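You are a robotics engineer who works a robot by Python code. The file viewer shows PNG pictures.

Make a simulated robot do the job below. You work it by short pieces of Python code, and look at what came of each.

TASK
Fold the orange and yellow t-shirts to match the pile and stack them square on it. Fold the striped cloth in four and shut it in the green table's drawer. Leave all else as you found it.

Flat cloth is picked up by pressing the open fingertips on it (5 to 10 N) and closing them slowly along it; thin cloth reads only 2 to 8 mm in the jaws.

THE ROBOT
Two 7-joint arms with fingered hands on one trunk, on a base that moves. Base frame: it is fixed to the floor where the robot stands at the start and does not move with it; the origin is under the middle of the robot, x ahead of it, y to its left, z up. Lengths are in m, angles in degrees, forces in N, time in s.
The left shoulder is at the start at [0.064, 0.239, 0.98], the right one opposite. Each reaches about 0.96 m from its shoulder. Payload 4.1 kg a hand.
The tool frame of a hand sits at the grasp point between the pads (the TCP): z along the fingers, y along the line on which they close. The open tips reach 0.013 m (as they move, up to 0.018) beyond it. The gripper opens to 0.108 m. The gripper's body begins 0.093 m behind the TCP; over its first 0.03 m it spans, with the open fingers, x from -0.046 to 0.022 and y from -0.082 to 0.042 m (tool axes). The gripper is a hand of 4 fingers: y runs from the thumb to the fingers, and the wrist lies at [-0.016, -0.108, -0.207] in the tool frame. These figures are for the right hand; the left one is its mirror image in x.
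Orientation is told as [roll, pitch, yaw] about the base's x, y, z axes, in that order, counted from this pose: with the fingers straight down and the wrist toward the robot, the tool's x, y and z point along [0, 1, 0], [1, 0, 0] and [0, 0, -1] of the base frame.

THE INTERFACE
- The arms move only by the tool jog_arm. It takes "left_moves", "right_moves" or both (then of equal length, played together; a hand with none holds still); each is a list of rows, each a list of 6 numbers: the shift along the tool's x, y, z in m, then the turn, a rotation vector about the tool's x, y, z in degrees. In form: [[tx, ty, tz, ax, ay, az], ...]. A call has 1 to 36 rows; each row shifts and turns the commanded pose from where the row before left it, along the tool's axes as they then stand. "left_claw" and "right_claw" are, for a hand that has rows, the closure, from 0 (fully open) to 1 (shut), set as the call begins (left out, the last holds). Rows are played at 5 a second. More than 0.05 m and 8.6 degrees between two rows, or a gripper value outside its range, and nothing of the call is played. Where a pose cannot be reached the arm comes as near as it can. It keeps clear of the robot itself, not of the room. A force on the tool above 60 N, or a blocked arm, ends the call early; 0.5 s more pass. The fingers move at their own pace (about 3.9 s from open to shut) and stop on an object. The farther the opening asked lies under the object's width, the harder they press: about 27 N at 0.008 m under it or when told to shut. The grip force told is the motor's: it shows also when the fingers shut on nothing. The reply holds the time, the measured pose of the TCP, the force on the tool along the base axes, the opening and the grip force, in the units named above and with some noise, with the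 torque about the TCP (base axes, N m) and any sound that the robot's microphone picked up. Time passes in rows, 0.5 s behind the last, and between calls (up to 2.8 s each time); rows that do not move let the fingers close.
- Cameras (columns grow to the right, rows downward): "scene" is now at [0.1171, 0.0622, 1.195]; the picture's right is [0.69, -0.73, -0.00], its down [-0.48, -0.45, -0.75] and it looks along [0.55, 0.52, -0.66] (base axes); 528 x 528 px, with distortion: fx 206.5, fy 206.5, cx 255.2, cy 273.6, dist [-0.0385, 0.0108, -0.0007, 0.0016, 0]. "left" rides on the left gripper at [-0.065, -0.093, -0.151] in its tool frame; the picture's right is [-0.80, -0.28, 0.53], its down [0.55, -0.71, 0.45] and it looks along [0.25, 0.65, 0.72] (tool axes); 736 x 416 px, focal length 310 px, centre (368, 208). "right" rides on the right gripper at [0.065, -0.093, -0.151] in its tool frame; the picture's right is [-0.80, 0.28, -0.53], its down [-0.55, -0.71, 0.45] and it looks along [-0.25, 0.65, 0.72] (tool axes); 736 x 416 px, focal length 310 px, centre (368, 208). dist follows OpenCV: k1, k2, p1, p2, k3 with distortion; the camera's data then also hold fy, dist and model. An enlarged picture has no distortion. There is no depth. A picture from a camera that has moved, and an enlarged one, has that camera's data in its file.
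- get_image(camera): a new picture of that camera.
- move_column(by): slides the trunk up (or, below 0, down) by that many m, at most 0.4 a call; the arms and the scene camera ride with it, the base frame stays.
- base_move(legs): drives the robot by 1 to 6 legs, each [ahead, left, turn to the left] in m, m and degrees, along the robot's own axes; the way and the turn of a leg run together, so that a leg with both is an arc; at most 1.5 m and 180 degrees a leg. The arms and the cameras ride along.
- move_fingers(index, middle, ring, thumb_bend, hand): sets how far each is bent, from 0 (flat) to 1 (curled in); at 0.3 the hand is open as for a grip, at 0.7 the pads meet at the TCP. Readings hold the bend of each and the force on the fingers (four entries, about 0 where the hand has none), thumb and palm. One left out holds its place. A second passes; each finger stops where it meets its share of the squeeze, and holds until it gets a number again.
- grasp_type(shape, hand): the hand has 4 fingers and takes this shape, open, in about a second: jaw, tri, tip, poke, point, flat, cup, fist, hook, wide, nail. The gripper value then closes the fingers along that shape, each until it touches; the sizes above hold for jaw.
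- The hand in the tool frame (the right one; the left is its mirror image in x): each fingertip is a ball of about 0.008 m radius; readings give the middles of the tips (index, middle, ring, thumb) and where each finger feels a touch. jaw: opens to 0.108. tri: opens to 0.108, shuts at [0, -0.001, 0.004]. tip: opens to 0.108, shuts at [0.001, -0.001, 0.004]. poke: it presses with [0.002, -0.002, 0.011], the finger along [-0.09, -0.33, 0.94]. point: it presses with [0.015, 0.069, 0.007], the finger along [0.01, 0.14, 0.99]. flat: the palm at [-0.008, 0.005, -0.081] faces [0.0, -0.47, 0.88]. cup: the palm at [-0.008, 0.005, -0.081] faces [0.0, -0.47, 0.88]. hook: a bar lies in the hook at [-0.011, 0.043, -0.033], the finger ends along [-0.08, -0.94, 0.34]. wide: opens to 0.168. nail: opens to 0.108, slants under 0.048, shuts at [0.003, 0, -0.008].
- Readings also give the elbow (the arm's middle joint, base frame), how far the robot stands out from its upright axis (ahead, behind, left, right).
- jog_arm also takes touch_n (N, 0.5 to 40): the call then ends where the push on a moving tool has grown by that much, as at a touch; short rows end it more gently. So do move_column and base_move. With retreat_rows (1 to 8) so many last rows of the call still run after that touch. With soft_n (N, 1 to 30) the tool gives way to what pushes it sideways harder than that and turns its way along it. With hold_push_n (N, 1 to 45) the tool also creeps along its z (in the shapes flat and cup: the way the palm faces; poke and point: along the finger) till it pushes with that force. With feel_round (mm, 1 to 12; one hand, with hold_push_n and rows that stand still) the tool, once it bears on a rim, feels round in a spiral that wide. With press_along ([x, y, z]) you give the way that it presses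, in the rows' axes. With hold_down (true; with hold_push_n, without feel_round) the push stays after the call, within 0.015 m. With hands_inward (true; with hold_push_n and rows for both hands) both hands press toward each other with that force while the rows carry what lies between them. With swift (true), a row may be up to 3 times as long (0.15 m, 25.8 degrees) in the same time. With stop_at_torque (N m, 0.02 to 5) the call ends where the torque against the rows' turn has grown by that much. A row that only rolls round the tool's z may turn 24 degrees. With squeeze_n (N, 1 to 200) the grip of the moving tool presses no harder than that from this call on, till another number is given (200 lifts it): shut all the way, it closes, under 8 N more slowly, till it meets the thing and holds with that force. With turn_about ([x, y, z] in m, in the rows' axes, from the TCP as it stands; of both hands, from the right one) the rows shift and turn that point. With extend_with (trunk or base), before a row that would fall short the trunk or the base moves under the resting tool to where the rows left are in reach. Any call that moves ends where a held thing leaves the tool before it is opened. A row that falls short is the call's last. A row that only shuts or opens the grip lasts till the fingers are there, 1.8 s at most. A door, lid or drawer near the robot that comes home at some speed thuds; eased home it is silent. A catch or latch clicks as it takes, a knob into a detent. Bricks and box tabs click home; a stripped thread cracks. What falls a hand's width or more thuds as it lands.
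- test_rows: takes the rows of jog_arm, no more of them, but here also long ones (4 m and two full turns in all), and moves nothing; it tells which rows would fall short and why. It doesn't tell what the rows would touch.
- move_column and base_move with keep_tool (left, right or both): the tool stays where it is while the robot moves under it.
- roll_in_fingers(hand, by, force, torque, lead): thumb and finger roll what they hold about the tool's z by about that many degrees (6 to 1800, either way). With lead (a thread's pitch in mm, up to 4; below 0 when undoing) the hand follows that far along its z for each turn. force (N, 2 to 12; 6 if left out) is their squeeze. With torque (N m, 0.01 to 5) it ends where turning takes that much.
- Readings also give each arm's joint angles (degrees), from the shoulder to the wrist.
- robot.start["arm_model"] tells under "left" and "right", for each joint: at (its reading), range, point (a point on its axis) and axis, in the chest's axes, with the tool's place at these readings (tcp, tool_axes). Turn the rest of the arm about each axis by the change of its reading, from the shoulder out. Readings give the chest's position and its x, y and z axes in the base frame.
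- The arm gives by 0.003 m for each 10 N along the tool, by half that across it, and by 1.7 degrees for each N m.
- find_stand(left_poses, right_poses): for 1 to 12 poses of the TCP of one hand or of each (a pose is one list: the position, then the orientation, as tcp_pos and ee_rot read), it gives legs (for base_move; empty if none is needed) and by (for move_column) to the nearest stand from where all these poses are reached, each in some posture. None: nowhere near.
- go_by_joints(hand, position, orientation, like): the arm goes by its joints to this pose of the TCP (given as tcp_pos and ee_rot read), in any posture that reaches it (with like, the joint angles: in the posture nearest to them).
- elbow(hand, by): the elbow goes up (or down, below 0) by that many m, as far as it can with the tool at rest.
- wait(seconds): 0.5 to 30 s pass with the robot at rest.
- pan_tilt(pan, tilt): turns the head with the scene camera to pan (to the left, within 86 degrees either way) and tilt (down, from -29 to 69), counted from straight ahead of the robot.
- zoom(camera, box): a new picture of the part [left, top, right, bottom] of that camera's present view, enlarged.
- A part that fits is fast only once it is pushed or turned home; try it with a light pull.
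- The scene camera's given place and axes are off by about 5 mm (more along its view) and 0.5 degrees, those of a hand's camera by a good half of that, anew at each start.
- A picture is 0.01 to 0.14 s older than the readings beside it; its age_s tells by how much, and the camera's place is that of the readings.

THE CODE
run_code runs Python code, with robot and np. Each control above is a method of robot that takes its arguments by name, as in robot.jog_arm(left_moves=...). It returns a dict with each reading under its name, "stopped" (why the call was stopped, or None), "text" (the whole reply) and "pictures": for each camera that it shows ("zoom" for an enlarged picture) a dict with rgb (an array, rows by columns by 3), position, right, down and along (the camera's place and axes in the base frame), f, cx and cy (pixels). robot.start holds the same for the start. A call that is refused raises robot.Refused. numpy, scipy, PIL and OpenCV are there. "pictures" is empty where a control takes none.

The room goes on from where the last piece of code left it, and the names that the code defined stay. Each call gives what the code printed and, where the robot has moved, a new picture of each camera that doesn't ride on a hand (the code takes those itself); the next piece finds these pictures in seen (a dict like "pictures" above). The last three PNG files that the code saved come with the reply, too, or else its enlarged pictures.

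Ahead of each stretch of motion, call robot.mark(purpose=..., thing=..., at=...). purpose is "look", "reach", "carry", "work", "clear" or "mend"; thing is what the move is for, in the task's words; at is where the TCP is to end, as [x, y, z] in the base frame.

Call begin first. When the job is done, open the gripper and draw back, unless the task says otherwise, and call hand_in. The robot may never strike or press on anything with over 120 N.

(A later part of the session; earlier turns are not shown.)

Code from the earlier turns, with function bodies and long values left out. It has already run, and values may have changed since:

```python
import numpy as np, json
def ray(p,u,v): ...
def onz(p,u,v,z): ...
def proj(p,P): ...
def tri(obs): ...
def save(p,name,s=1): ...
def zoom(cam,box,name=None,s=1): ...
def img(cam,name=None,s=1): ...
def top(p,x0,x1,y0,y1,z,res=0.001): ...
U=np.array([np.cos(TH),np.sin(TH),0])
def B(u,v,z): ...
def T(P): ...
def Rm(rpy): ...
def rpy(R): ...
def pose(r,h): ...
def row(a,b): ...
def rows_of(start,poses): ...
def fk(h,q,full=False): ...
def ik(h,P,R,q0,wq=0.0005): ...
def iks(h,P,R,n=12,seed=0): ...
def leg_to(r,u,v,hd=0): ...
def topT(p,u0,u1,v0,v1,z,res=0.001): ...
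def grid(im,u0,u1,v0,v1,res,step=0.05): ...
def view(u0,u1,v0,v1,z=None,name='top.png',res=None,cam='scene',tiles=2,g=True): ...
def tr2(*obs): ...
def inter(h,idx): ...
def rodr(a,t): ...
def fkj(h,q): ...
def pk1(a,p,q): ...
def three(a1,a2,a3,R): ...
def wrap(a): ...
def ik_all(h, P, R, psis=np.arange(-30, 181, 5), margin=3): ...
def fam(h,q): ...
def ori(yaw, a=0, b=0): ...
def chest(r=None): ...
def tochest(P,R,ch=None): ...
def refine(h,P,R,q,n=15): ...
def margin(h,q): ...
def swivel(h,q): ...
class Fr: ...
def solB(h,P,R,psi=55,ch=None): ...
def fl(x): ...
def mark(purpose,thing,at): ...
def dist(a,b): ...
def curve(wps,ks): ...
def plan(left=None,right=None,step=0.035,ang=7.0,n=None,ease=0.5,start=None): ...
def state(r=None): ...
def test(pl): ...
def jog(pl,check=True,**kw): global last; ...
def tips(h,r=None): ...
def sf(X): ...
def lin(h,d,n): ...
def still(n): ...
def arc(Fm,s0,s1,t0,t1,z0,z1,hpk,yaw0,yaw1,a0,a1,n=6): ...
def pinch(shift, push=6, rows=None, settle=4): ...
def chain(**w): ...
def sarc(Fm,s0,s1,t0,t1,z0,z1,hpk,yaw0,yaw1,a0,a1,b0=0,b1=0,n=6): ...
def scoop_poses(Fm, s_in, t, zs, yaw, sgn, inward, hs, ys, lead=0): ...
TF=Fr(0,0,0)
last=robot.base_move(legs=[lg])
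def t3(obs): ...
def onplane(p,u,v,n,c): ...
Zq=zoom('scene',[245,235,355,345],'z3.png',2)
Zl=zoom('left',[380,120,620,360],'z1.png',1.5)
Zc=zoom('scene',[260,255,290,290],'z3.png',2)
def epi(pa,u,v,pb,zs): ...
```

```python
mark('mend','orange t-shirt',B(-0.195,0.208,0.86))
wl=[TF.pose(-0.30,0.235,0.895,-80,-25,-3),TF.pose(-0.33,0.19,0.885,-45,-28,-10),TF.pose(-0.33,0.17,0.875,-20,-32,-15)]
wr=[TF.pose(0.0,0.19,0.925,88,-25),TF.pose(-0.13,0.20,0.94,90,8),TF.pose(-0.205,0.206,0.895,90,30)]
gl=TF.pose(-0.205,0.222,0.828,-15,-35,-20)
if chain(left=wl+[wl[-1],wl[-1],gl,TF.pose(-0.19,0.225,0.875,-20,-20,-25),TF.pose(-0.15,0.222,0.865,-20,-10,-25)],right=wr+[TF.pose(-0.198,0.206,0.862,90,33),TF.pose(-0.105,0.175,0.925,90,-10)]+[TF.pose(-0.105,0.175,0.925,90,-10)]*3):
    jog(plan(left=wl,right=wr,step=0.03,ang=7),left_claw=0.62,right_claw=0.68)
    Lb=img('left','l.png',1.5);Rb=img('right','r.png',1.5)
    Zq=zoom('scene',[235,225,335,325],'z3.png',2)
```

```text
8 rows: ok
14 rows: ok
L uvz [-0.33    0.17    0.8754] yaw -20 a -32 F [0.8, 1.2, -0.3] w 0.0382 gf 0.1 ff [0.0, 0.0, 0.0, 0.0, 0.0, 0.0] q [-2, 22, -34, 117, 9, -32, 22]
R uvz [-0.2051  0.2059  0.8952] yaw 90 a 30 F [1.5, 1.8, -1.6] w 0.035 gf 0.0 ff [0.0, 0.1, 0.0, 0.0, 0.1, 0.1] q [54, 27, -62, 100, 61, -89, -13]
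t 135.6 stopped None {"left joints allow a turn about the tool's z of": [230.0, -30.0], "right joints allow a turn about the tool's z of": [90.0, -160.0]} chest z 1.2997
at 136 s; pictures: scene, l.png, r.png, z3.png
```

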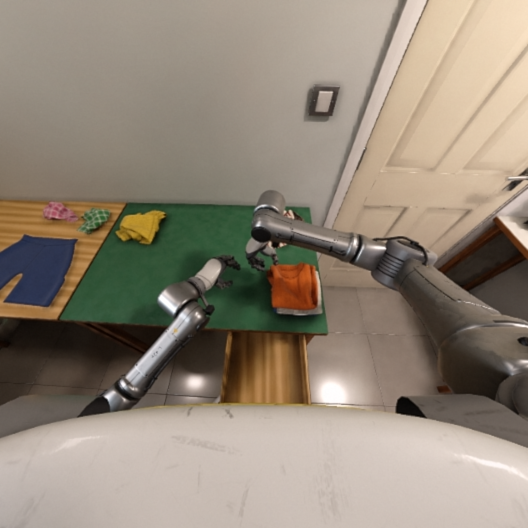

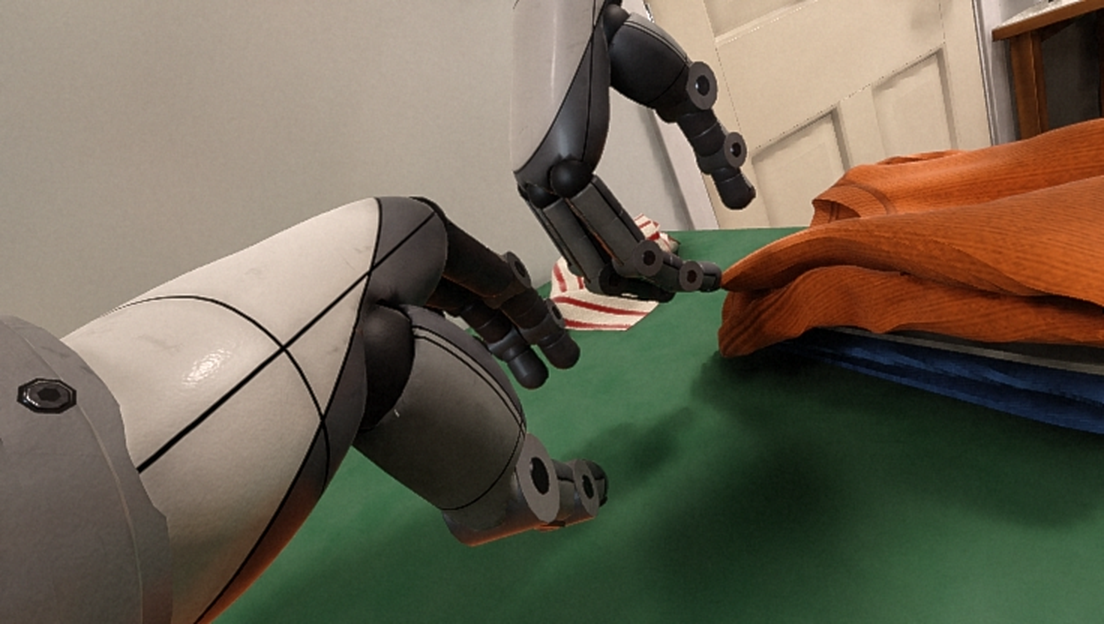

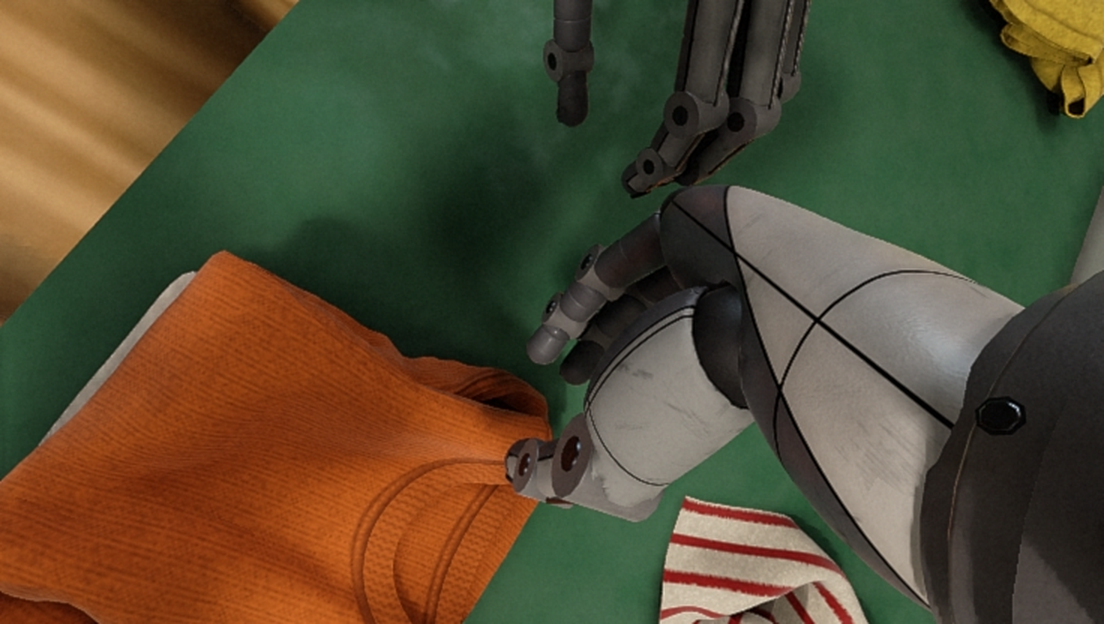

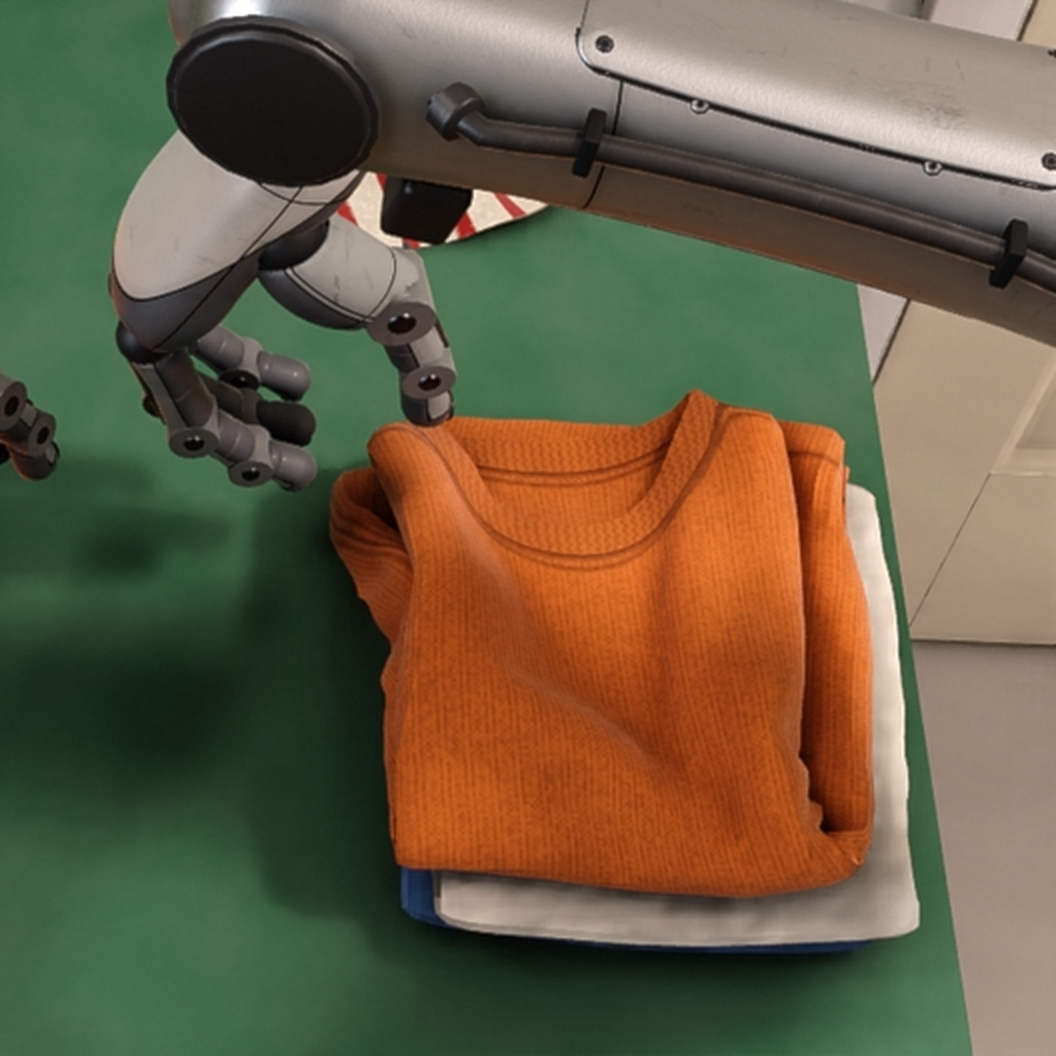

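```python
print('gap',[onplane(Lb,u/1.5,v/1.5,U,-0.195).round(3) for u,v in [(735,290),(775,287),(830,264),(900,270)]])
print('top',[onplane(Lb,u/1.5,v/1.5,U,-0.187).round(3) for u,v in [(730,265),(800,232),(880,217)]])
print('tongue edge',[onplane(Lb,u/1.5,v/1.5,U,-0.21).round(3) for u,v in [(728,357),(770,343),(810,328),(880,333)]])
print(t3([(Lb,728/1.5,357/1.5),(Zl,379/1.5,420/1.5)]))
print(tips('right'))
zoom('left',[440,110,660,290],'z1.png',1.5)
```

```text
gap [array([-0.195,  0.217,  0.849]), array([-0.195,  0.187,  0.854]), array([-0.195,  0.152,  0.869]), array([-0.195,  0.123,  0.868])]
top [array([-0.187,  0.224,  0.861]), array([-0.187,  0.17 ,  0.881]), array([-0.187,  0.132,  0.887])]
tongue edge [array([-0.21 ,  0.224,  0.809]), array([-0.21 ,  0.186,  0.829]), array([-0.21 ,  0.158,  0.844]), array([-0.21 ,  0.126,  0.848])]
(array([-0.1996,  0.2395,  0.7975]), array([0.001, 0.001]))
[[-0.2248  0.1971  0.8797]
 [-0.2251  0.216   0.8791]
 [-0.2259  0.233   0.8821]
 [-0.1819  0.2078  0.9052]]
at 136 s; pictures: z1.png
```

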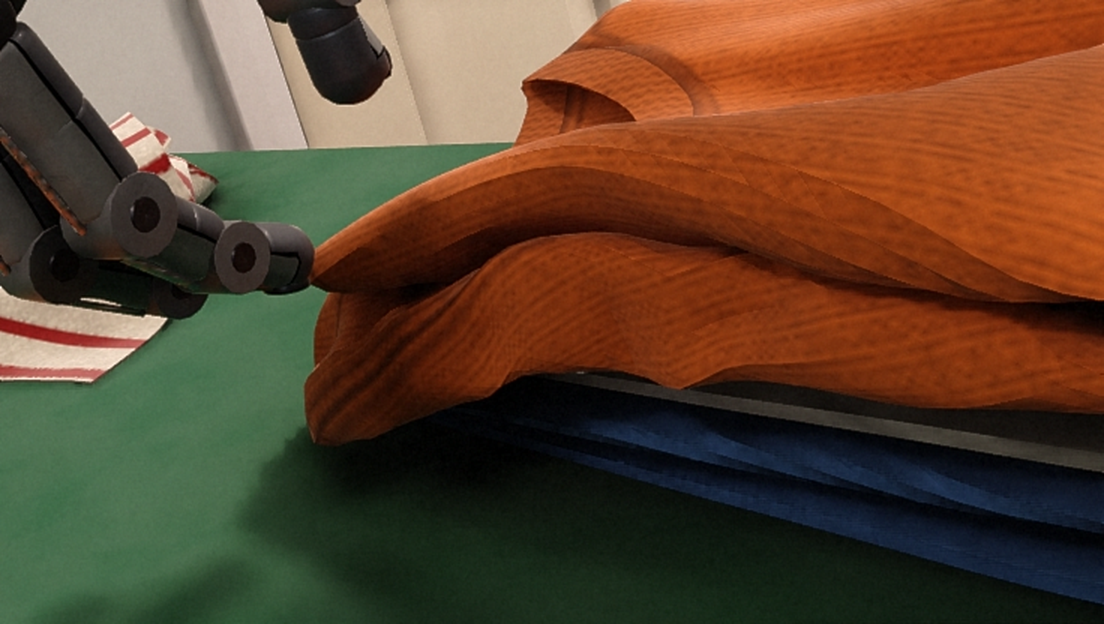

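```python
jog(plan(right=[TF.pose(-0.198,0.210,0.8625,90,32)],n=4))
pl=plan(right=[TF.pose(-0.187,0.210,0.8615,90,38)],n=6,ease=0);pl['right_moves']+=still(2)
jog(pl,right_claw=1)
zoom('left',[440,110,660,290],'z1.png',1.5)
jog(plan(right=[TF.pose(-0.175,0.205,0.895,90,28)],n=4))
zoom('left',[440,110,660,290],'z2.png',1.5)
Zq=zoom('scene',[235,225,335,325],'z3.png',2)
```

```text
4 rows: ok
L uvz [-0.3298  0.17    0.8755] yaw -20 a -32 F [0.7, 1.1, -0.3] w 0.0382 gf 0.0 ff [0.1, 0.0, 0.0, 0.0, 0.0, 0.0] q [-2, 22, -34, 117, 9, -32, 22]
R uvz [-0.1982  0.2099  0.863 ] yaw 90 a 32 F [-0.5, 2.3, 0.0] w 0.035 gf 0.0 ff [0.0, 0.1, 0.1, 0.0, 0.0, 0.0] q [52, 26, -65, 96, 59, -87, -14]
t 136.8 stopped None {"right joints allow a turn about the tool's z of": [100.0, -100.0]} chest z 1.2997
8 rows: ok
L uvz [-0.3299  0.17    0.8754] yaw -20 a -32 F [0.6, 1.1, -0.7] w 0.0382 gf 0.2 ff [0.1, 0.0, 0.0, 0.0, 0.0, 0.1] q [-2, 22, -34, 117, 9, -32, 22]
R uvz [-0.1871  0.2102  0.8616] yaw 90 a 38 F [0.0, 1.5, -0.9] w 0.0 gf 26.7 ff [0.1, 0.0, 0.0, 0.0, 0.0, 0.0] q [54, 25, -67, 94, 58, -91, -13]
t 138.8 stopped None {'left_mean force': [0.69, 1.22, -0.47], 'right_mean force': [0.11, 1.66, -0.88], "right joints allow a turn about the tool's z of": [100.0, -90.0]} chest z 1.2997
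4 rows: ok
L uvz [-0.3298  0.17    0.8754] yaw -20 a -32 F [0.1, 1.1, -0.5] w 0.0382 gf 0.0 ff [0.1, 0.1, 0.1, 0.1, 0.0, 0.1] q [-2, 22, -34, 117, 9, -32, 22]
R uvz [-0.1747  0.2044  0.895 ] yaw 90 a 28 F [0.4, 1.7, -1.9] w 0.0 gf 26.9 ff [0.0, 0.0, 0.0, 0.0, 0.0, 0.0] q [51, 32, -60, 104, 62, -87, -14]
t 140.5 stopped None {"right joints allow a turn about the tool's z of": [130.0, -170.0]} chest z 1.2997
at 141 s; pictures: scene, z1.png, z2.png, z3.png
```

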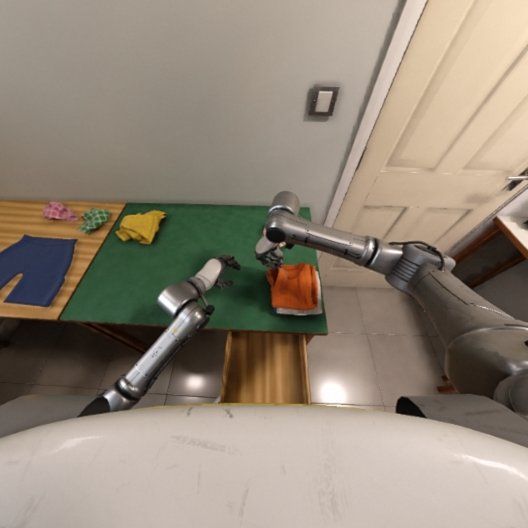

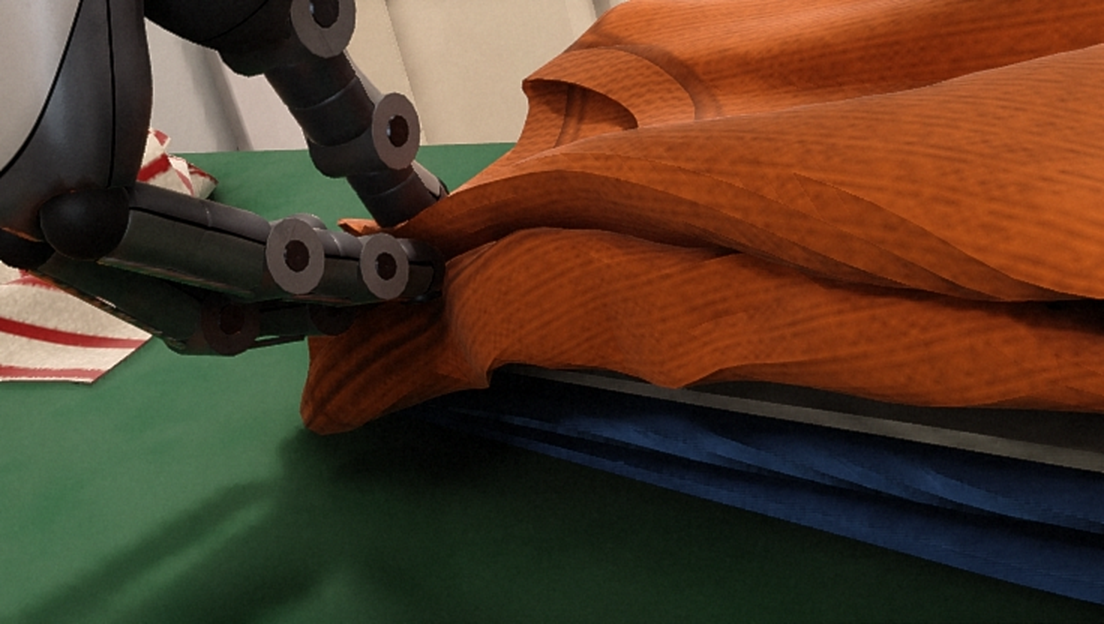

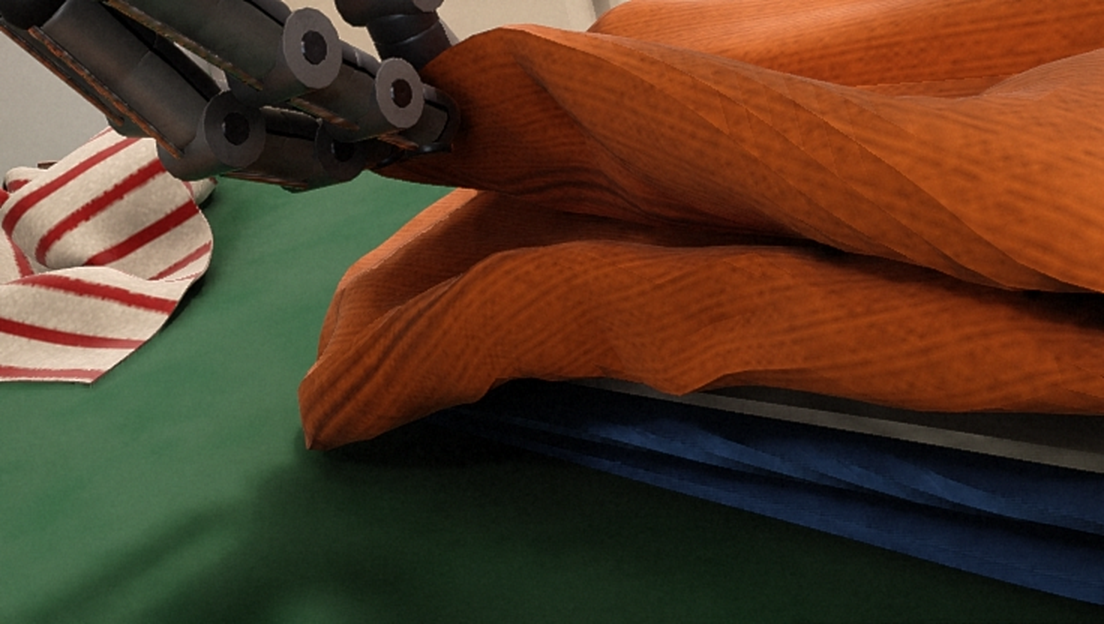

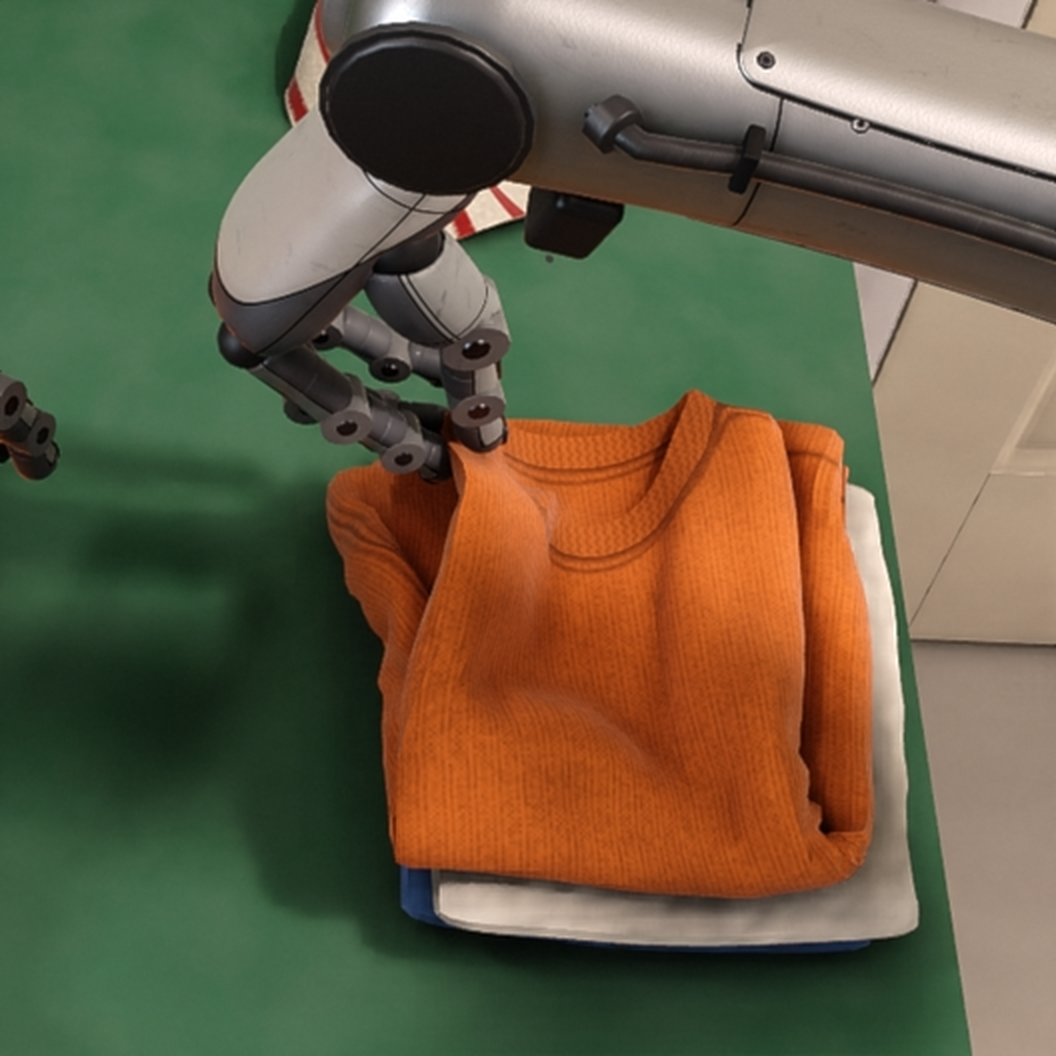

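```python
def at_tip(h,i,uvz,yaw,a=0,b=0):
    R=ori(yaw,a,b);return B(*uvz)-R@np.array(last[h+'_fingertips'][i]),R
wl=[at_tip('left',3,(-0.27,0.14,0.828),-10,-32,-20),at_tip('left',3,(-0.208,0.160,0.814),-5,-33,-22),at_tip('left',3,(-0.205,0.196,0.8135),-5,-33,-22)]
wr=[TF.pose(-0.15,0.197,0.915,90,10),TF.pose(-0.115,0.188,0.928,90,-12),TF.pose(-0.110,0.187,0.929,90,-15)]
jog(plan(left=wl,right=wr,step=0.018,ang=6))
print(tips('left'))
zoom('left',[320,150,560,370],'z1.png',1.5)
Rb=img('right','r.png',1.5)
Zq=zoom('scene',[235,225,335,325],'z3.png',2)
```

```text
12 rows: ok
L uvz [-0.2022  0.2177  0.8322] yaw -5 a -33 F [1.4, 0.7, 0.1] w 0.0382 gf 0.0 ff [0.1, 0.0, 0.0, 0.0, 0.0, 0.0] q [-2, -5, -33, 93, -22, -21, 37]
R uvz [-0.1099  0.1873  0.9284] yaw 90 a -15 F [-1.7, 0.6, -0.1] w 0.0 gf 27.6 ff [0.0, 0.0, 0.0, 0.0, 0.1, 0.0] q [29, 48, -34, 111, 92, -62, -45]
t 144.2 stopped None {"left joints allow a turn about the tool's z of": [230.0, 0.0], "right joints allow a turn about the tool's z of": [130.0, -170.0]} chest z 1.2996
[[-0.1909  0.2405  0.8468]
 [-0.2067  0.2457  0.8418]
 [-0.2241  0.2502  0.8391]
 [-0.2046  0.1963  0.8138]]
at 144 s; pictures: scene, z1.png, r.png, z3.png
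```

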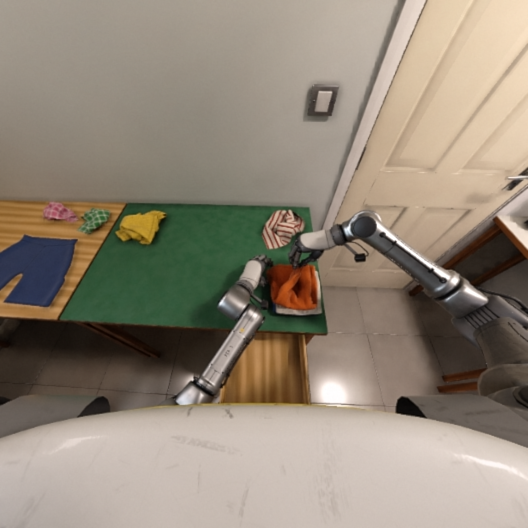

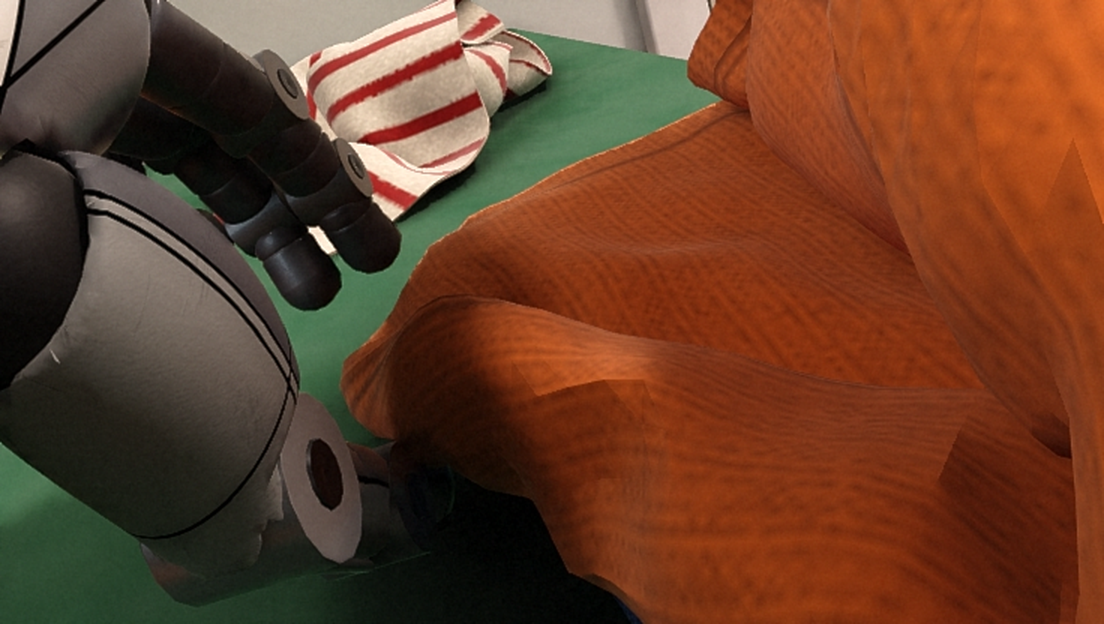

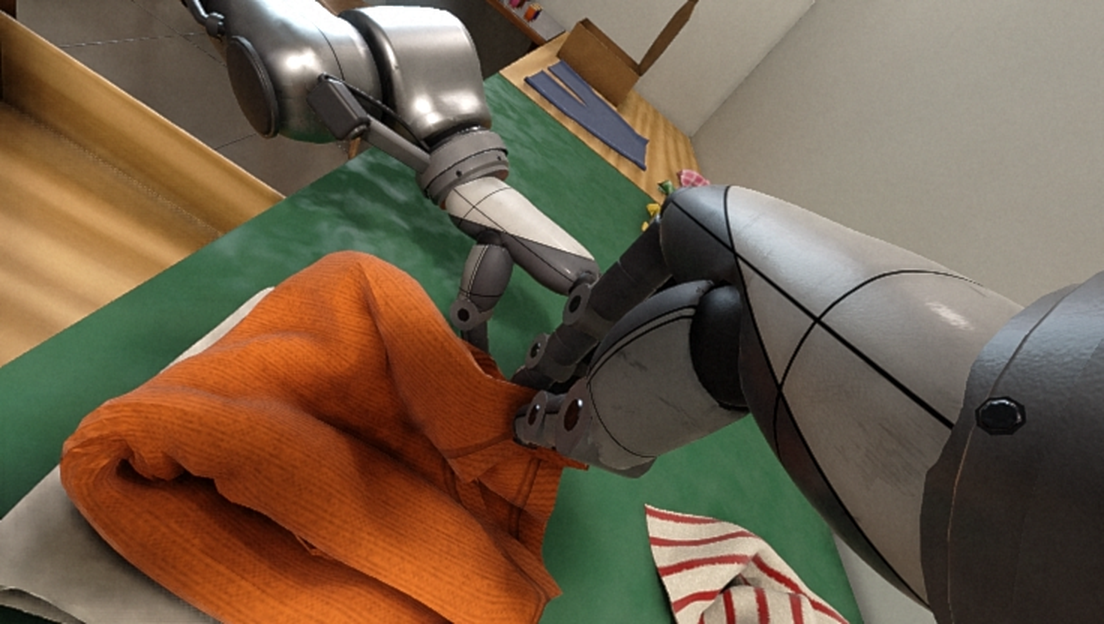

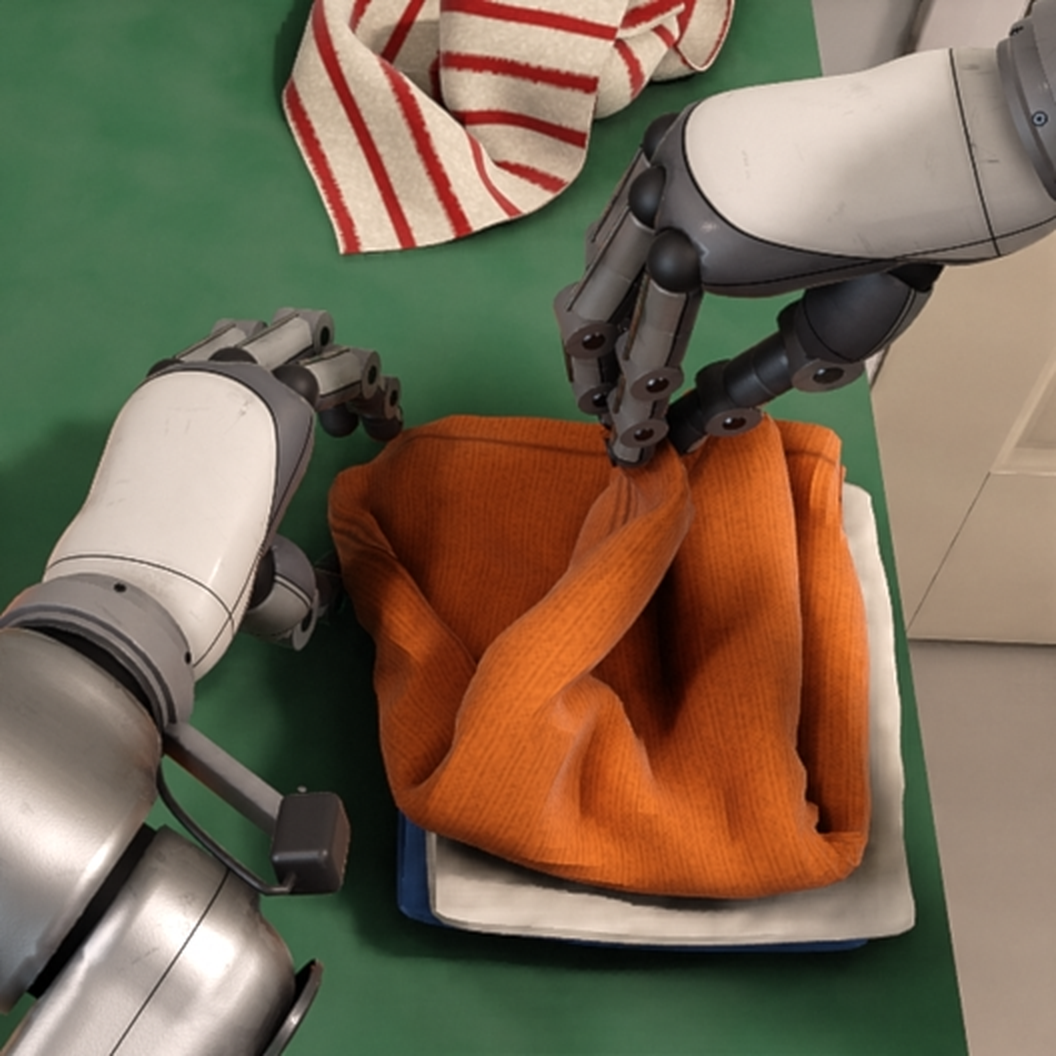

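```python
pl=plan(left=[TF.pose(-0.206,0.220,0.8225,-5,-33,-22)],n=6,ease=0);pl['left_moves']+=still(2)
jog(pl,left_claw=1,check=False)
jog(plan(left=[TF.pose(-0.212,0.220,0.845,-8,-30,-22),TF.pose(-0.200,0.220,0.872,-12,-25,-24)],n=6))
zoom('left',[320,150,560,370],'z1.png',1.5)
Zq=zoom('scene',[235,225,335,325],'z3.png',2)
```

```text
L uvz [-0.2064  0.2201  0.8224] yaw -5 a -33 F [2.1, 0.9, 1.1] w 0.0 gf 26.7 ff [0.1, 0.0, 0.0, 0.0, 0.1, 0.0] q [0, -1, -36, 89, -32, -20, 52]
R uvz [-0.1097  0.1872  0.9284] yaw 90 a -15 F [-0.9, 0.0, 0.7] w 0.0 gf 26.9 ff [0.0, 0.0, 0.0, 0.0, 0.1, 0.0] q [29, 48, -34, 111, 92, -62, -45]
t 146.3 stopped None {'left_mean force': [1.99, 0.73, 1.16], 'right_mean force': [-0.9, -0.03, 0.71], "left joints allow a turn about the tool's z of": [260.0, 0.0]} chest z 1.3
6 rows: ok
L uvz [-0.1994  0.2197  0.8721] yaw -12 a -25 F [0.4, 0.0, 0.3] w 0.0 gf 27.3 ff [0.1, 0.0, 0.1, 0.1, 0.1, 0.0] q [13, 13, -47, 102, -8, -38, 52]
R uvz [-0.1101  0.1875  0.9283] yaw 90 a -15 F [-0.9, 0.1, 0.6] w 0.0 gf 27.0 ff [0.1, 0.0, 0.0, 0.0, 0.0, 0.1] q [29, 48, -34, 112, 92, -62, -45]
t 148.3 stopped None {"left joints allow a turn about the tool's z of": [250.0, -30.0]} chest z 1.2999
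at 148 s; pictures: scene, z1.png, z3.png
```

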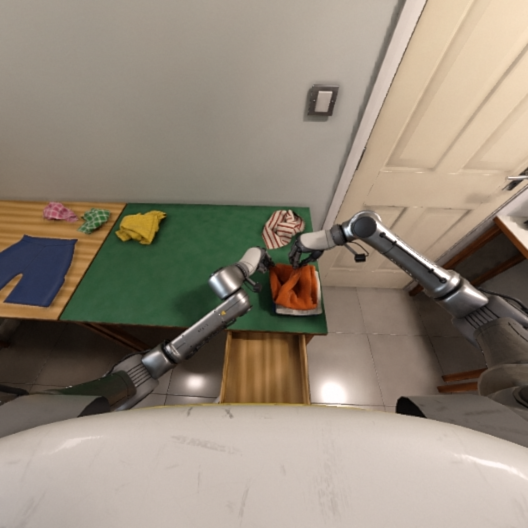

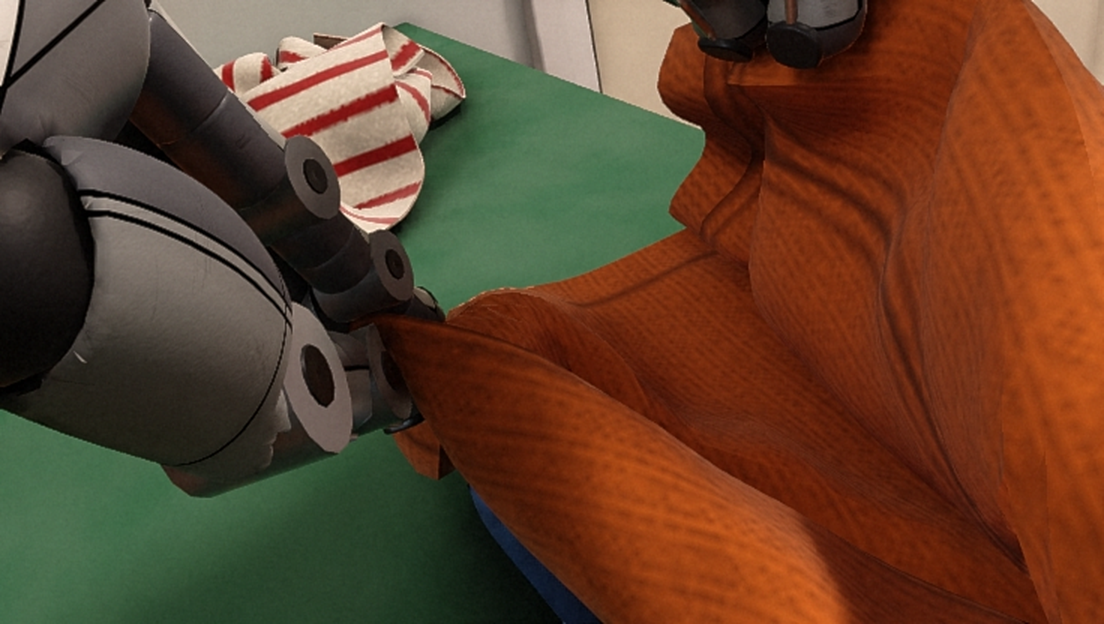

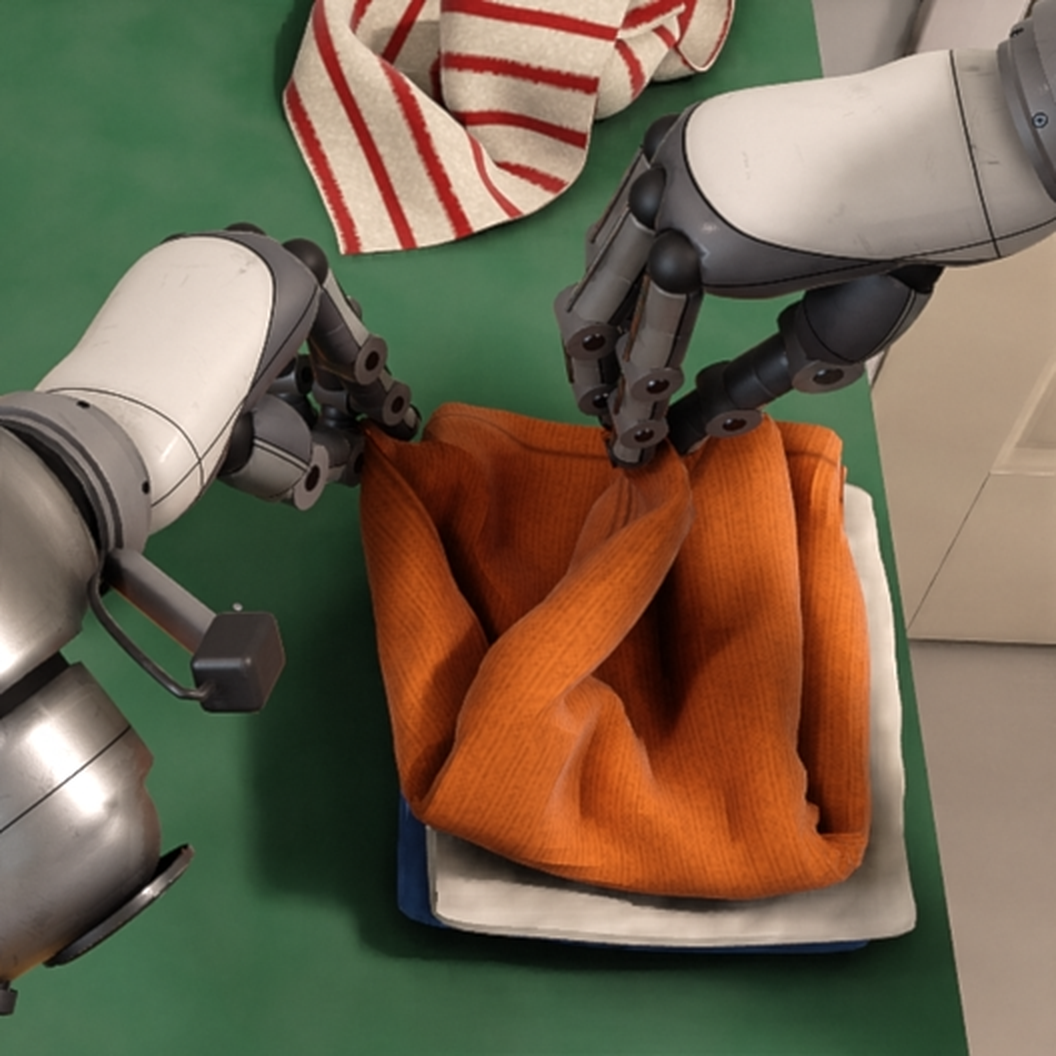

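```python
wl=[TF.pose(-0.178,0.221,0.888,-18,-22,-26),TF.pose(-0.140,0.222,0.872,-25,-20,-28)]
wr=[TF.pose(-0.095,0.184,0.930,90,-22),TF.pose(-0.082,0.182,0.928,90,-28)]
jog(plan(left=wl,right=wr,step=0.012,ang=5))
zoom('left',[300,150,560,400],'z1.png',1.5)
Zq=zoom('scene',[235,225,335,325],'z3.png',2)
```

```text
7 rows: ok
L uvz [-0.1405  0.2219  0.8718] yaw -25 a -20 F [0.6, -0.6, -0.3] w 0.0 gf 27.0 ff [0.0, 0.0, 0.1, 0.0, 0.0, 0.0] q [26, 17, -55, 98, 14, -35, 48]
R uvz [-0.0821  0.1821  0.9284] yaw 90 a -28 F [-1.3, 1.9, 1.7] w 0.0 gf 26.6 ff [0.1, 0.0, 0.0, 0.0, 0.0, 0.0] q [21, 48, -24, 106, 108, -62, -62]
t 150.3 stopped None {"left joints allow a turn about the tool's z of": [250.0, -50.0], "right joints allow a turn about the tool's z of": [190.0, -150.0]} chest z 1.3
at 150 s; pictures: scene, z1.png, z3.png
```

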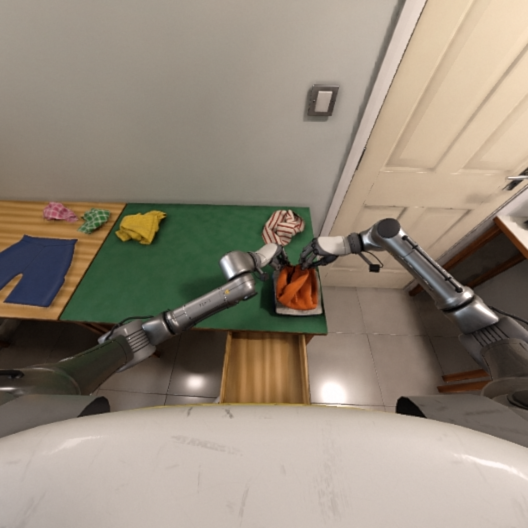

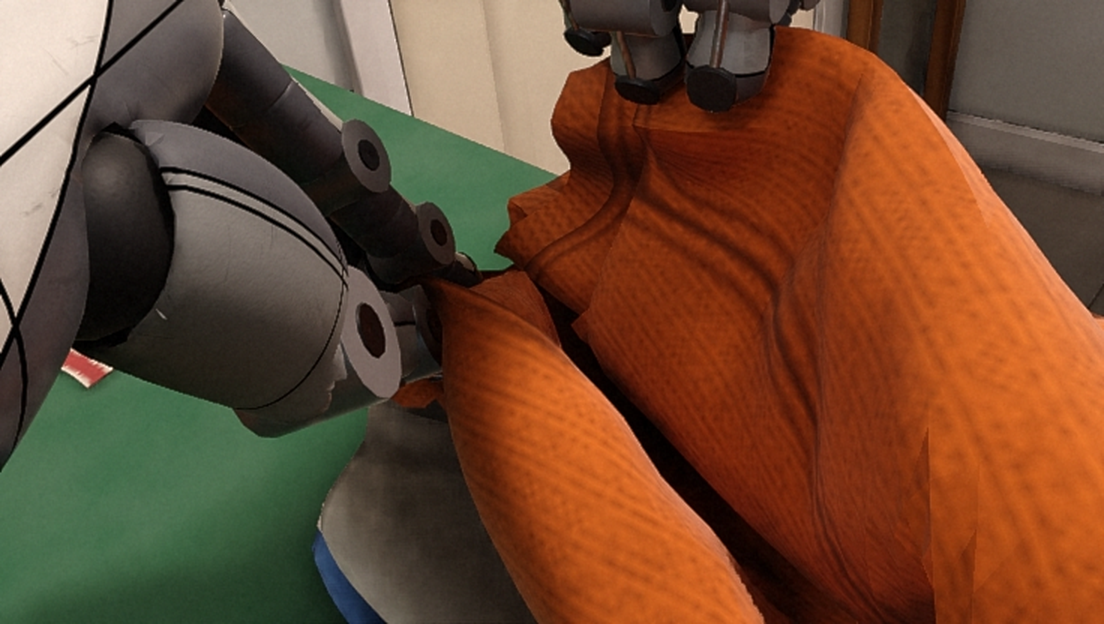

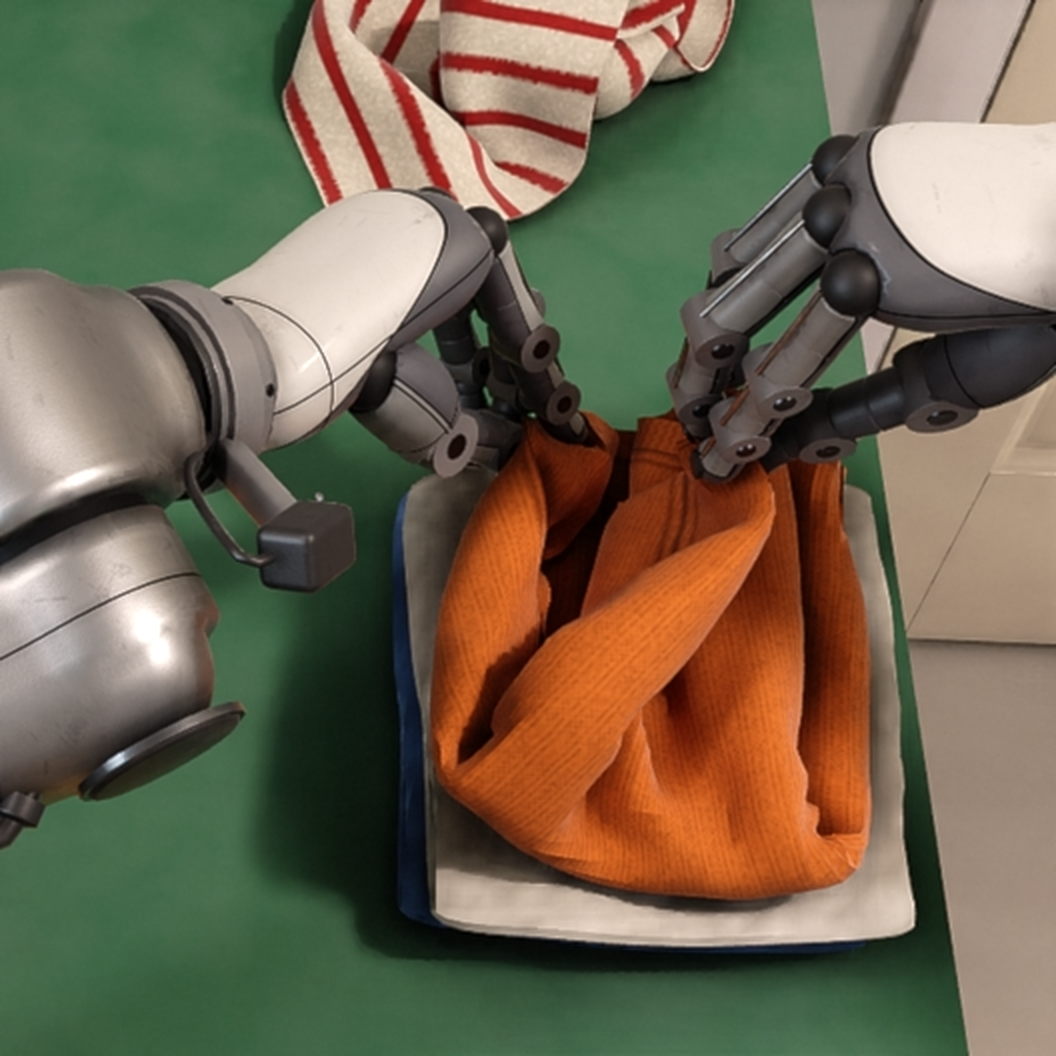

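```python
jog(plan(left=[TF.pose(-0.147,0.220,0.863,-25,-15,-28)],n=2),check=False)
jog(plan(left=[TF.pose(-0.149,0.218,0.867,-25,-12,-28)],n=5),left_claw=0.76,check=False)
zoom('left',[300,150,560,400],'z2.png',1.5)
jog(plan(left=[TF.pose(-0.165,0.208,0.882,-25,-12,-26),TF.pose(-0.22,0.195,0.905,-28,-15,-20),TF.pose(-0.31,0.17,0.90,-35,-25,-12)],step=0.02))
Lb=img('left','l.png',1.5)
Zq=zoom('scene',[235,225,335,325],'z3.png',2)
```

```text
L uvz [-0.1466  0.2203  0.8634] yaw -25 a -15 F [1.6, -0.3, 0.0] w 0.0 gf 26.5 ff [0.0, 0.0, 0.1, 0.0, 0.0, 0.0] q [28, 18, -56, 98, 19, -39, 49]
R uvz [-0.0821  0.1823  0.9284] yaw 90 a -28 F [-1.2, 1.8, 1.7] w 0.0 gf 27.0 ff [0.0, 0.0, 0.0, 0.0, 0.1, 0.0] q [21, 48, -24, 106, 108, -62, -62]
t 151.2 stopped None {"left joints allow a turn about the tool's z of": [260.0, -60.0]} chest z 1.2999
L uvz [-0.149   0.2181  0.8662] yaw -25 a -12 F [3.1, -0.7, 0.4] w 0.0269 gf 0.1 ff [0.0, 0.0, 0.0, 0.1, 0.1, 0.0] q [29, 19, -56, 99, 21, -42, 50]
R uvz [-0.0821  0.1822  0.9284] yaw 90 a -28 F [-1.3, 1.8, 1.8] w 0.0 gf 27.0 ff [0.0, 0.0, 0.0, 0.0, 0.0, 0.1] q [21, 48, -24, 106, 108, -62, -62]
t 152.7 stopped None {"left joints allow a turn about the tool's z of": [260.0, -70.0]} chest z 1.2999
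11 rows: ok
L uvz [-0.3107  0.1703  0.9007] yaw -35 a -25 F [0.6, 0.2, -0.2] w 0.0269 gf 0.1 ff [0.0, 0.0, 0.0, 0.0, 0.0, 0.0] q [18, 43, -53, 119, 14, -32, 41]
R uvz [-0.0826  0.1823  0.9284] yaw 90 a -28 F [-1.1, 2.1, 1.7] w 0.0 gf 26.7 ff [0.0, 0.0, 0.1, 0.1, 0.1, 0.1] q [22, 48, -24, 106, 108, -63, -62]
t 155.5 stopped None {"left joints allow a turn about the tool's z of": [250.0, -90.0]} chest z 1.2996
at 156 s; pictures: scene, z2.png, l.png, z3.png
```

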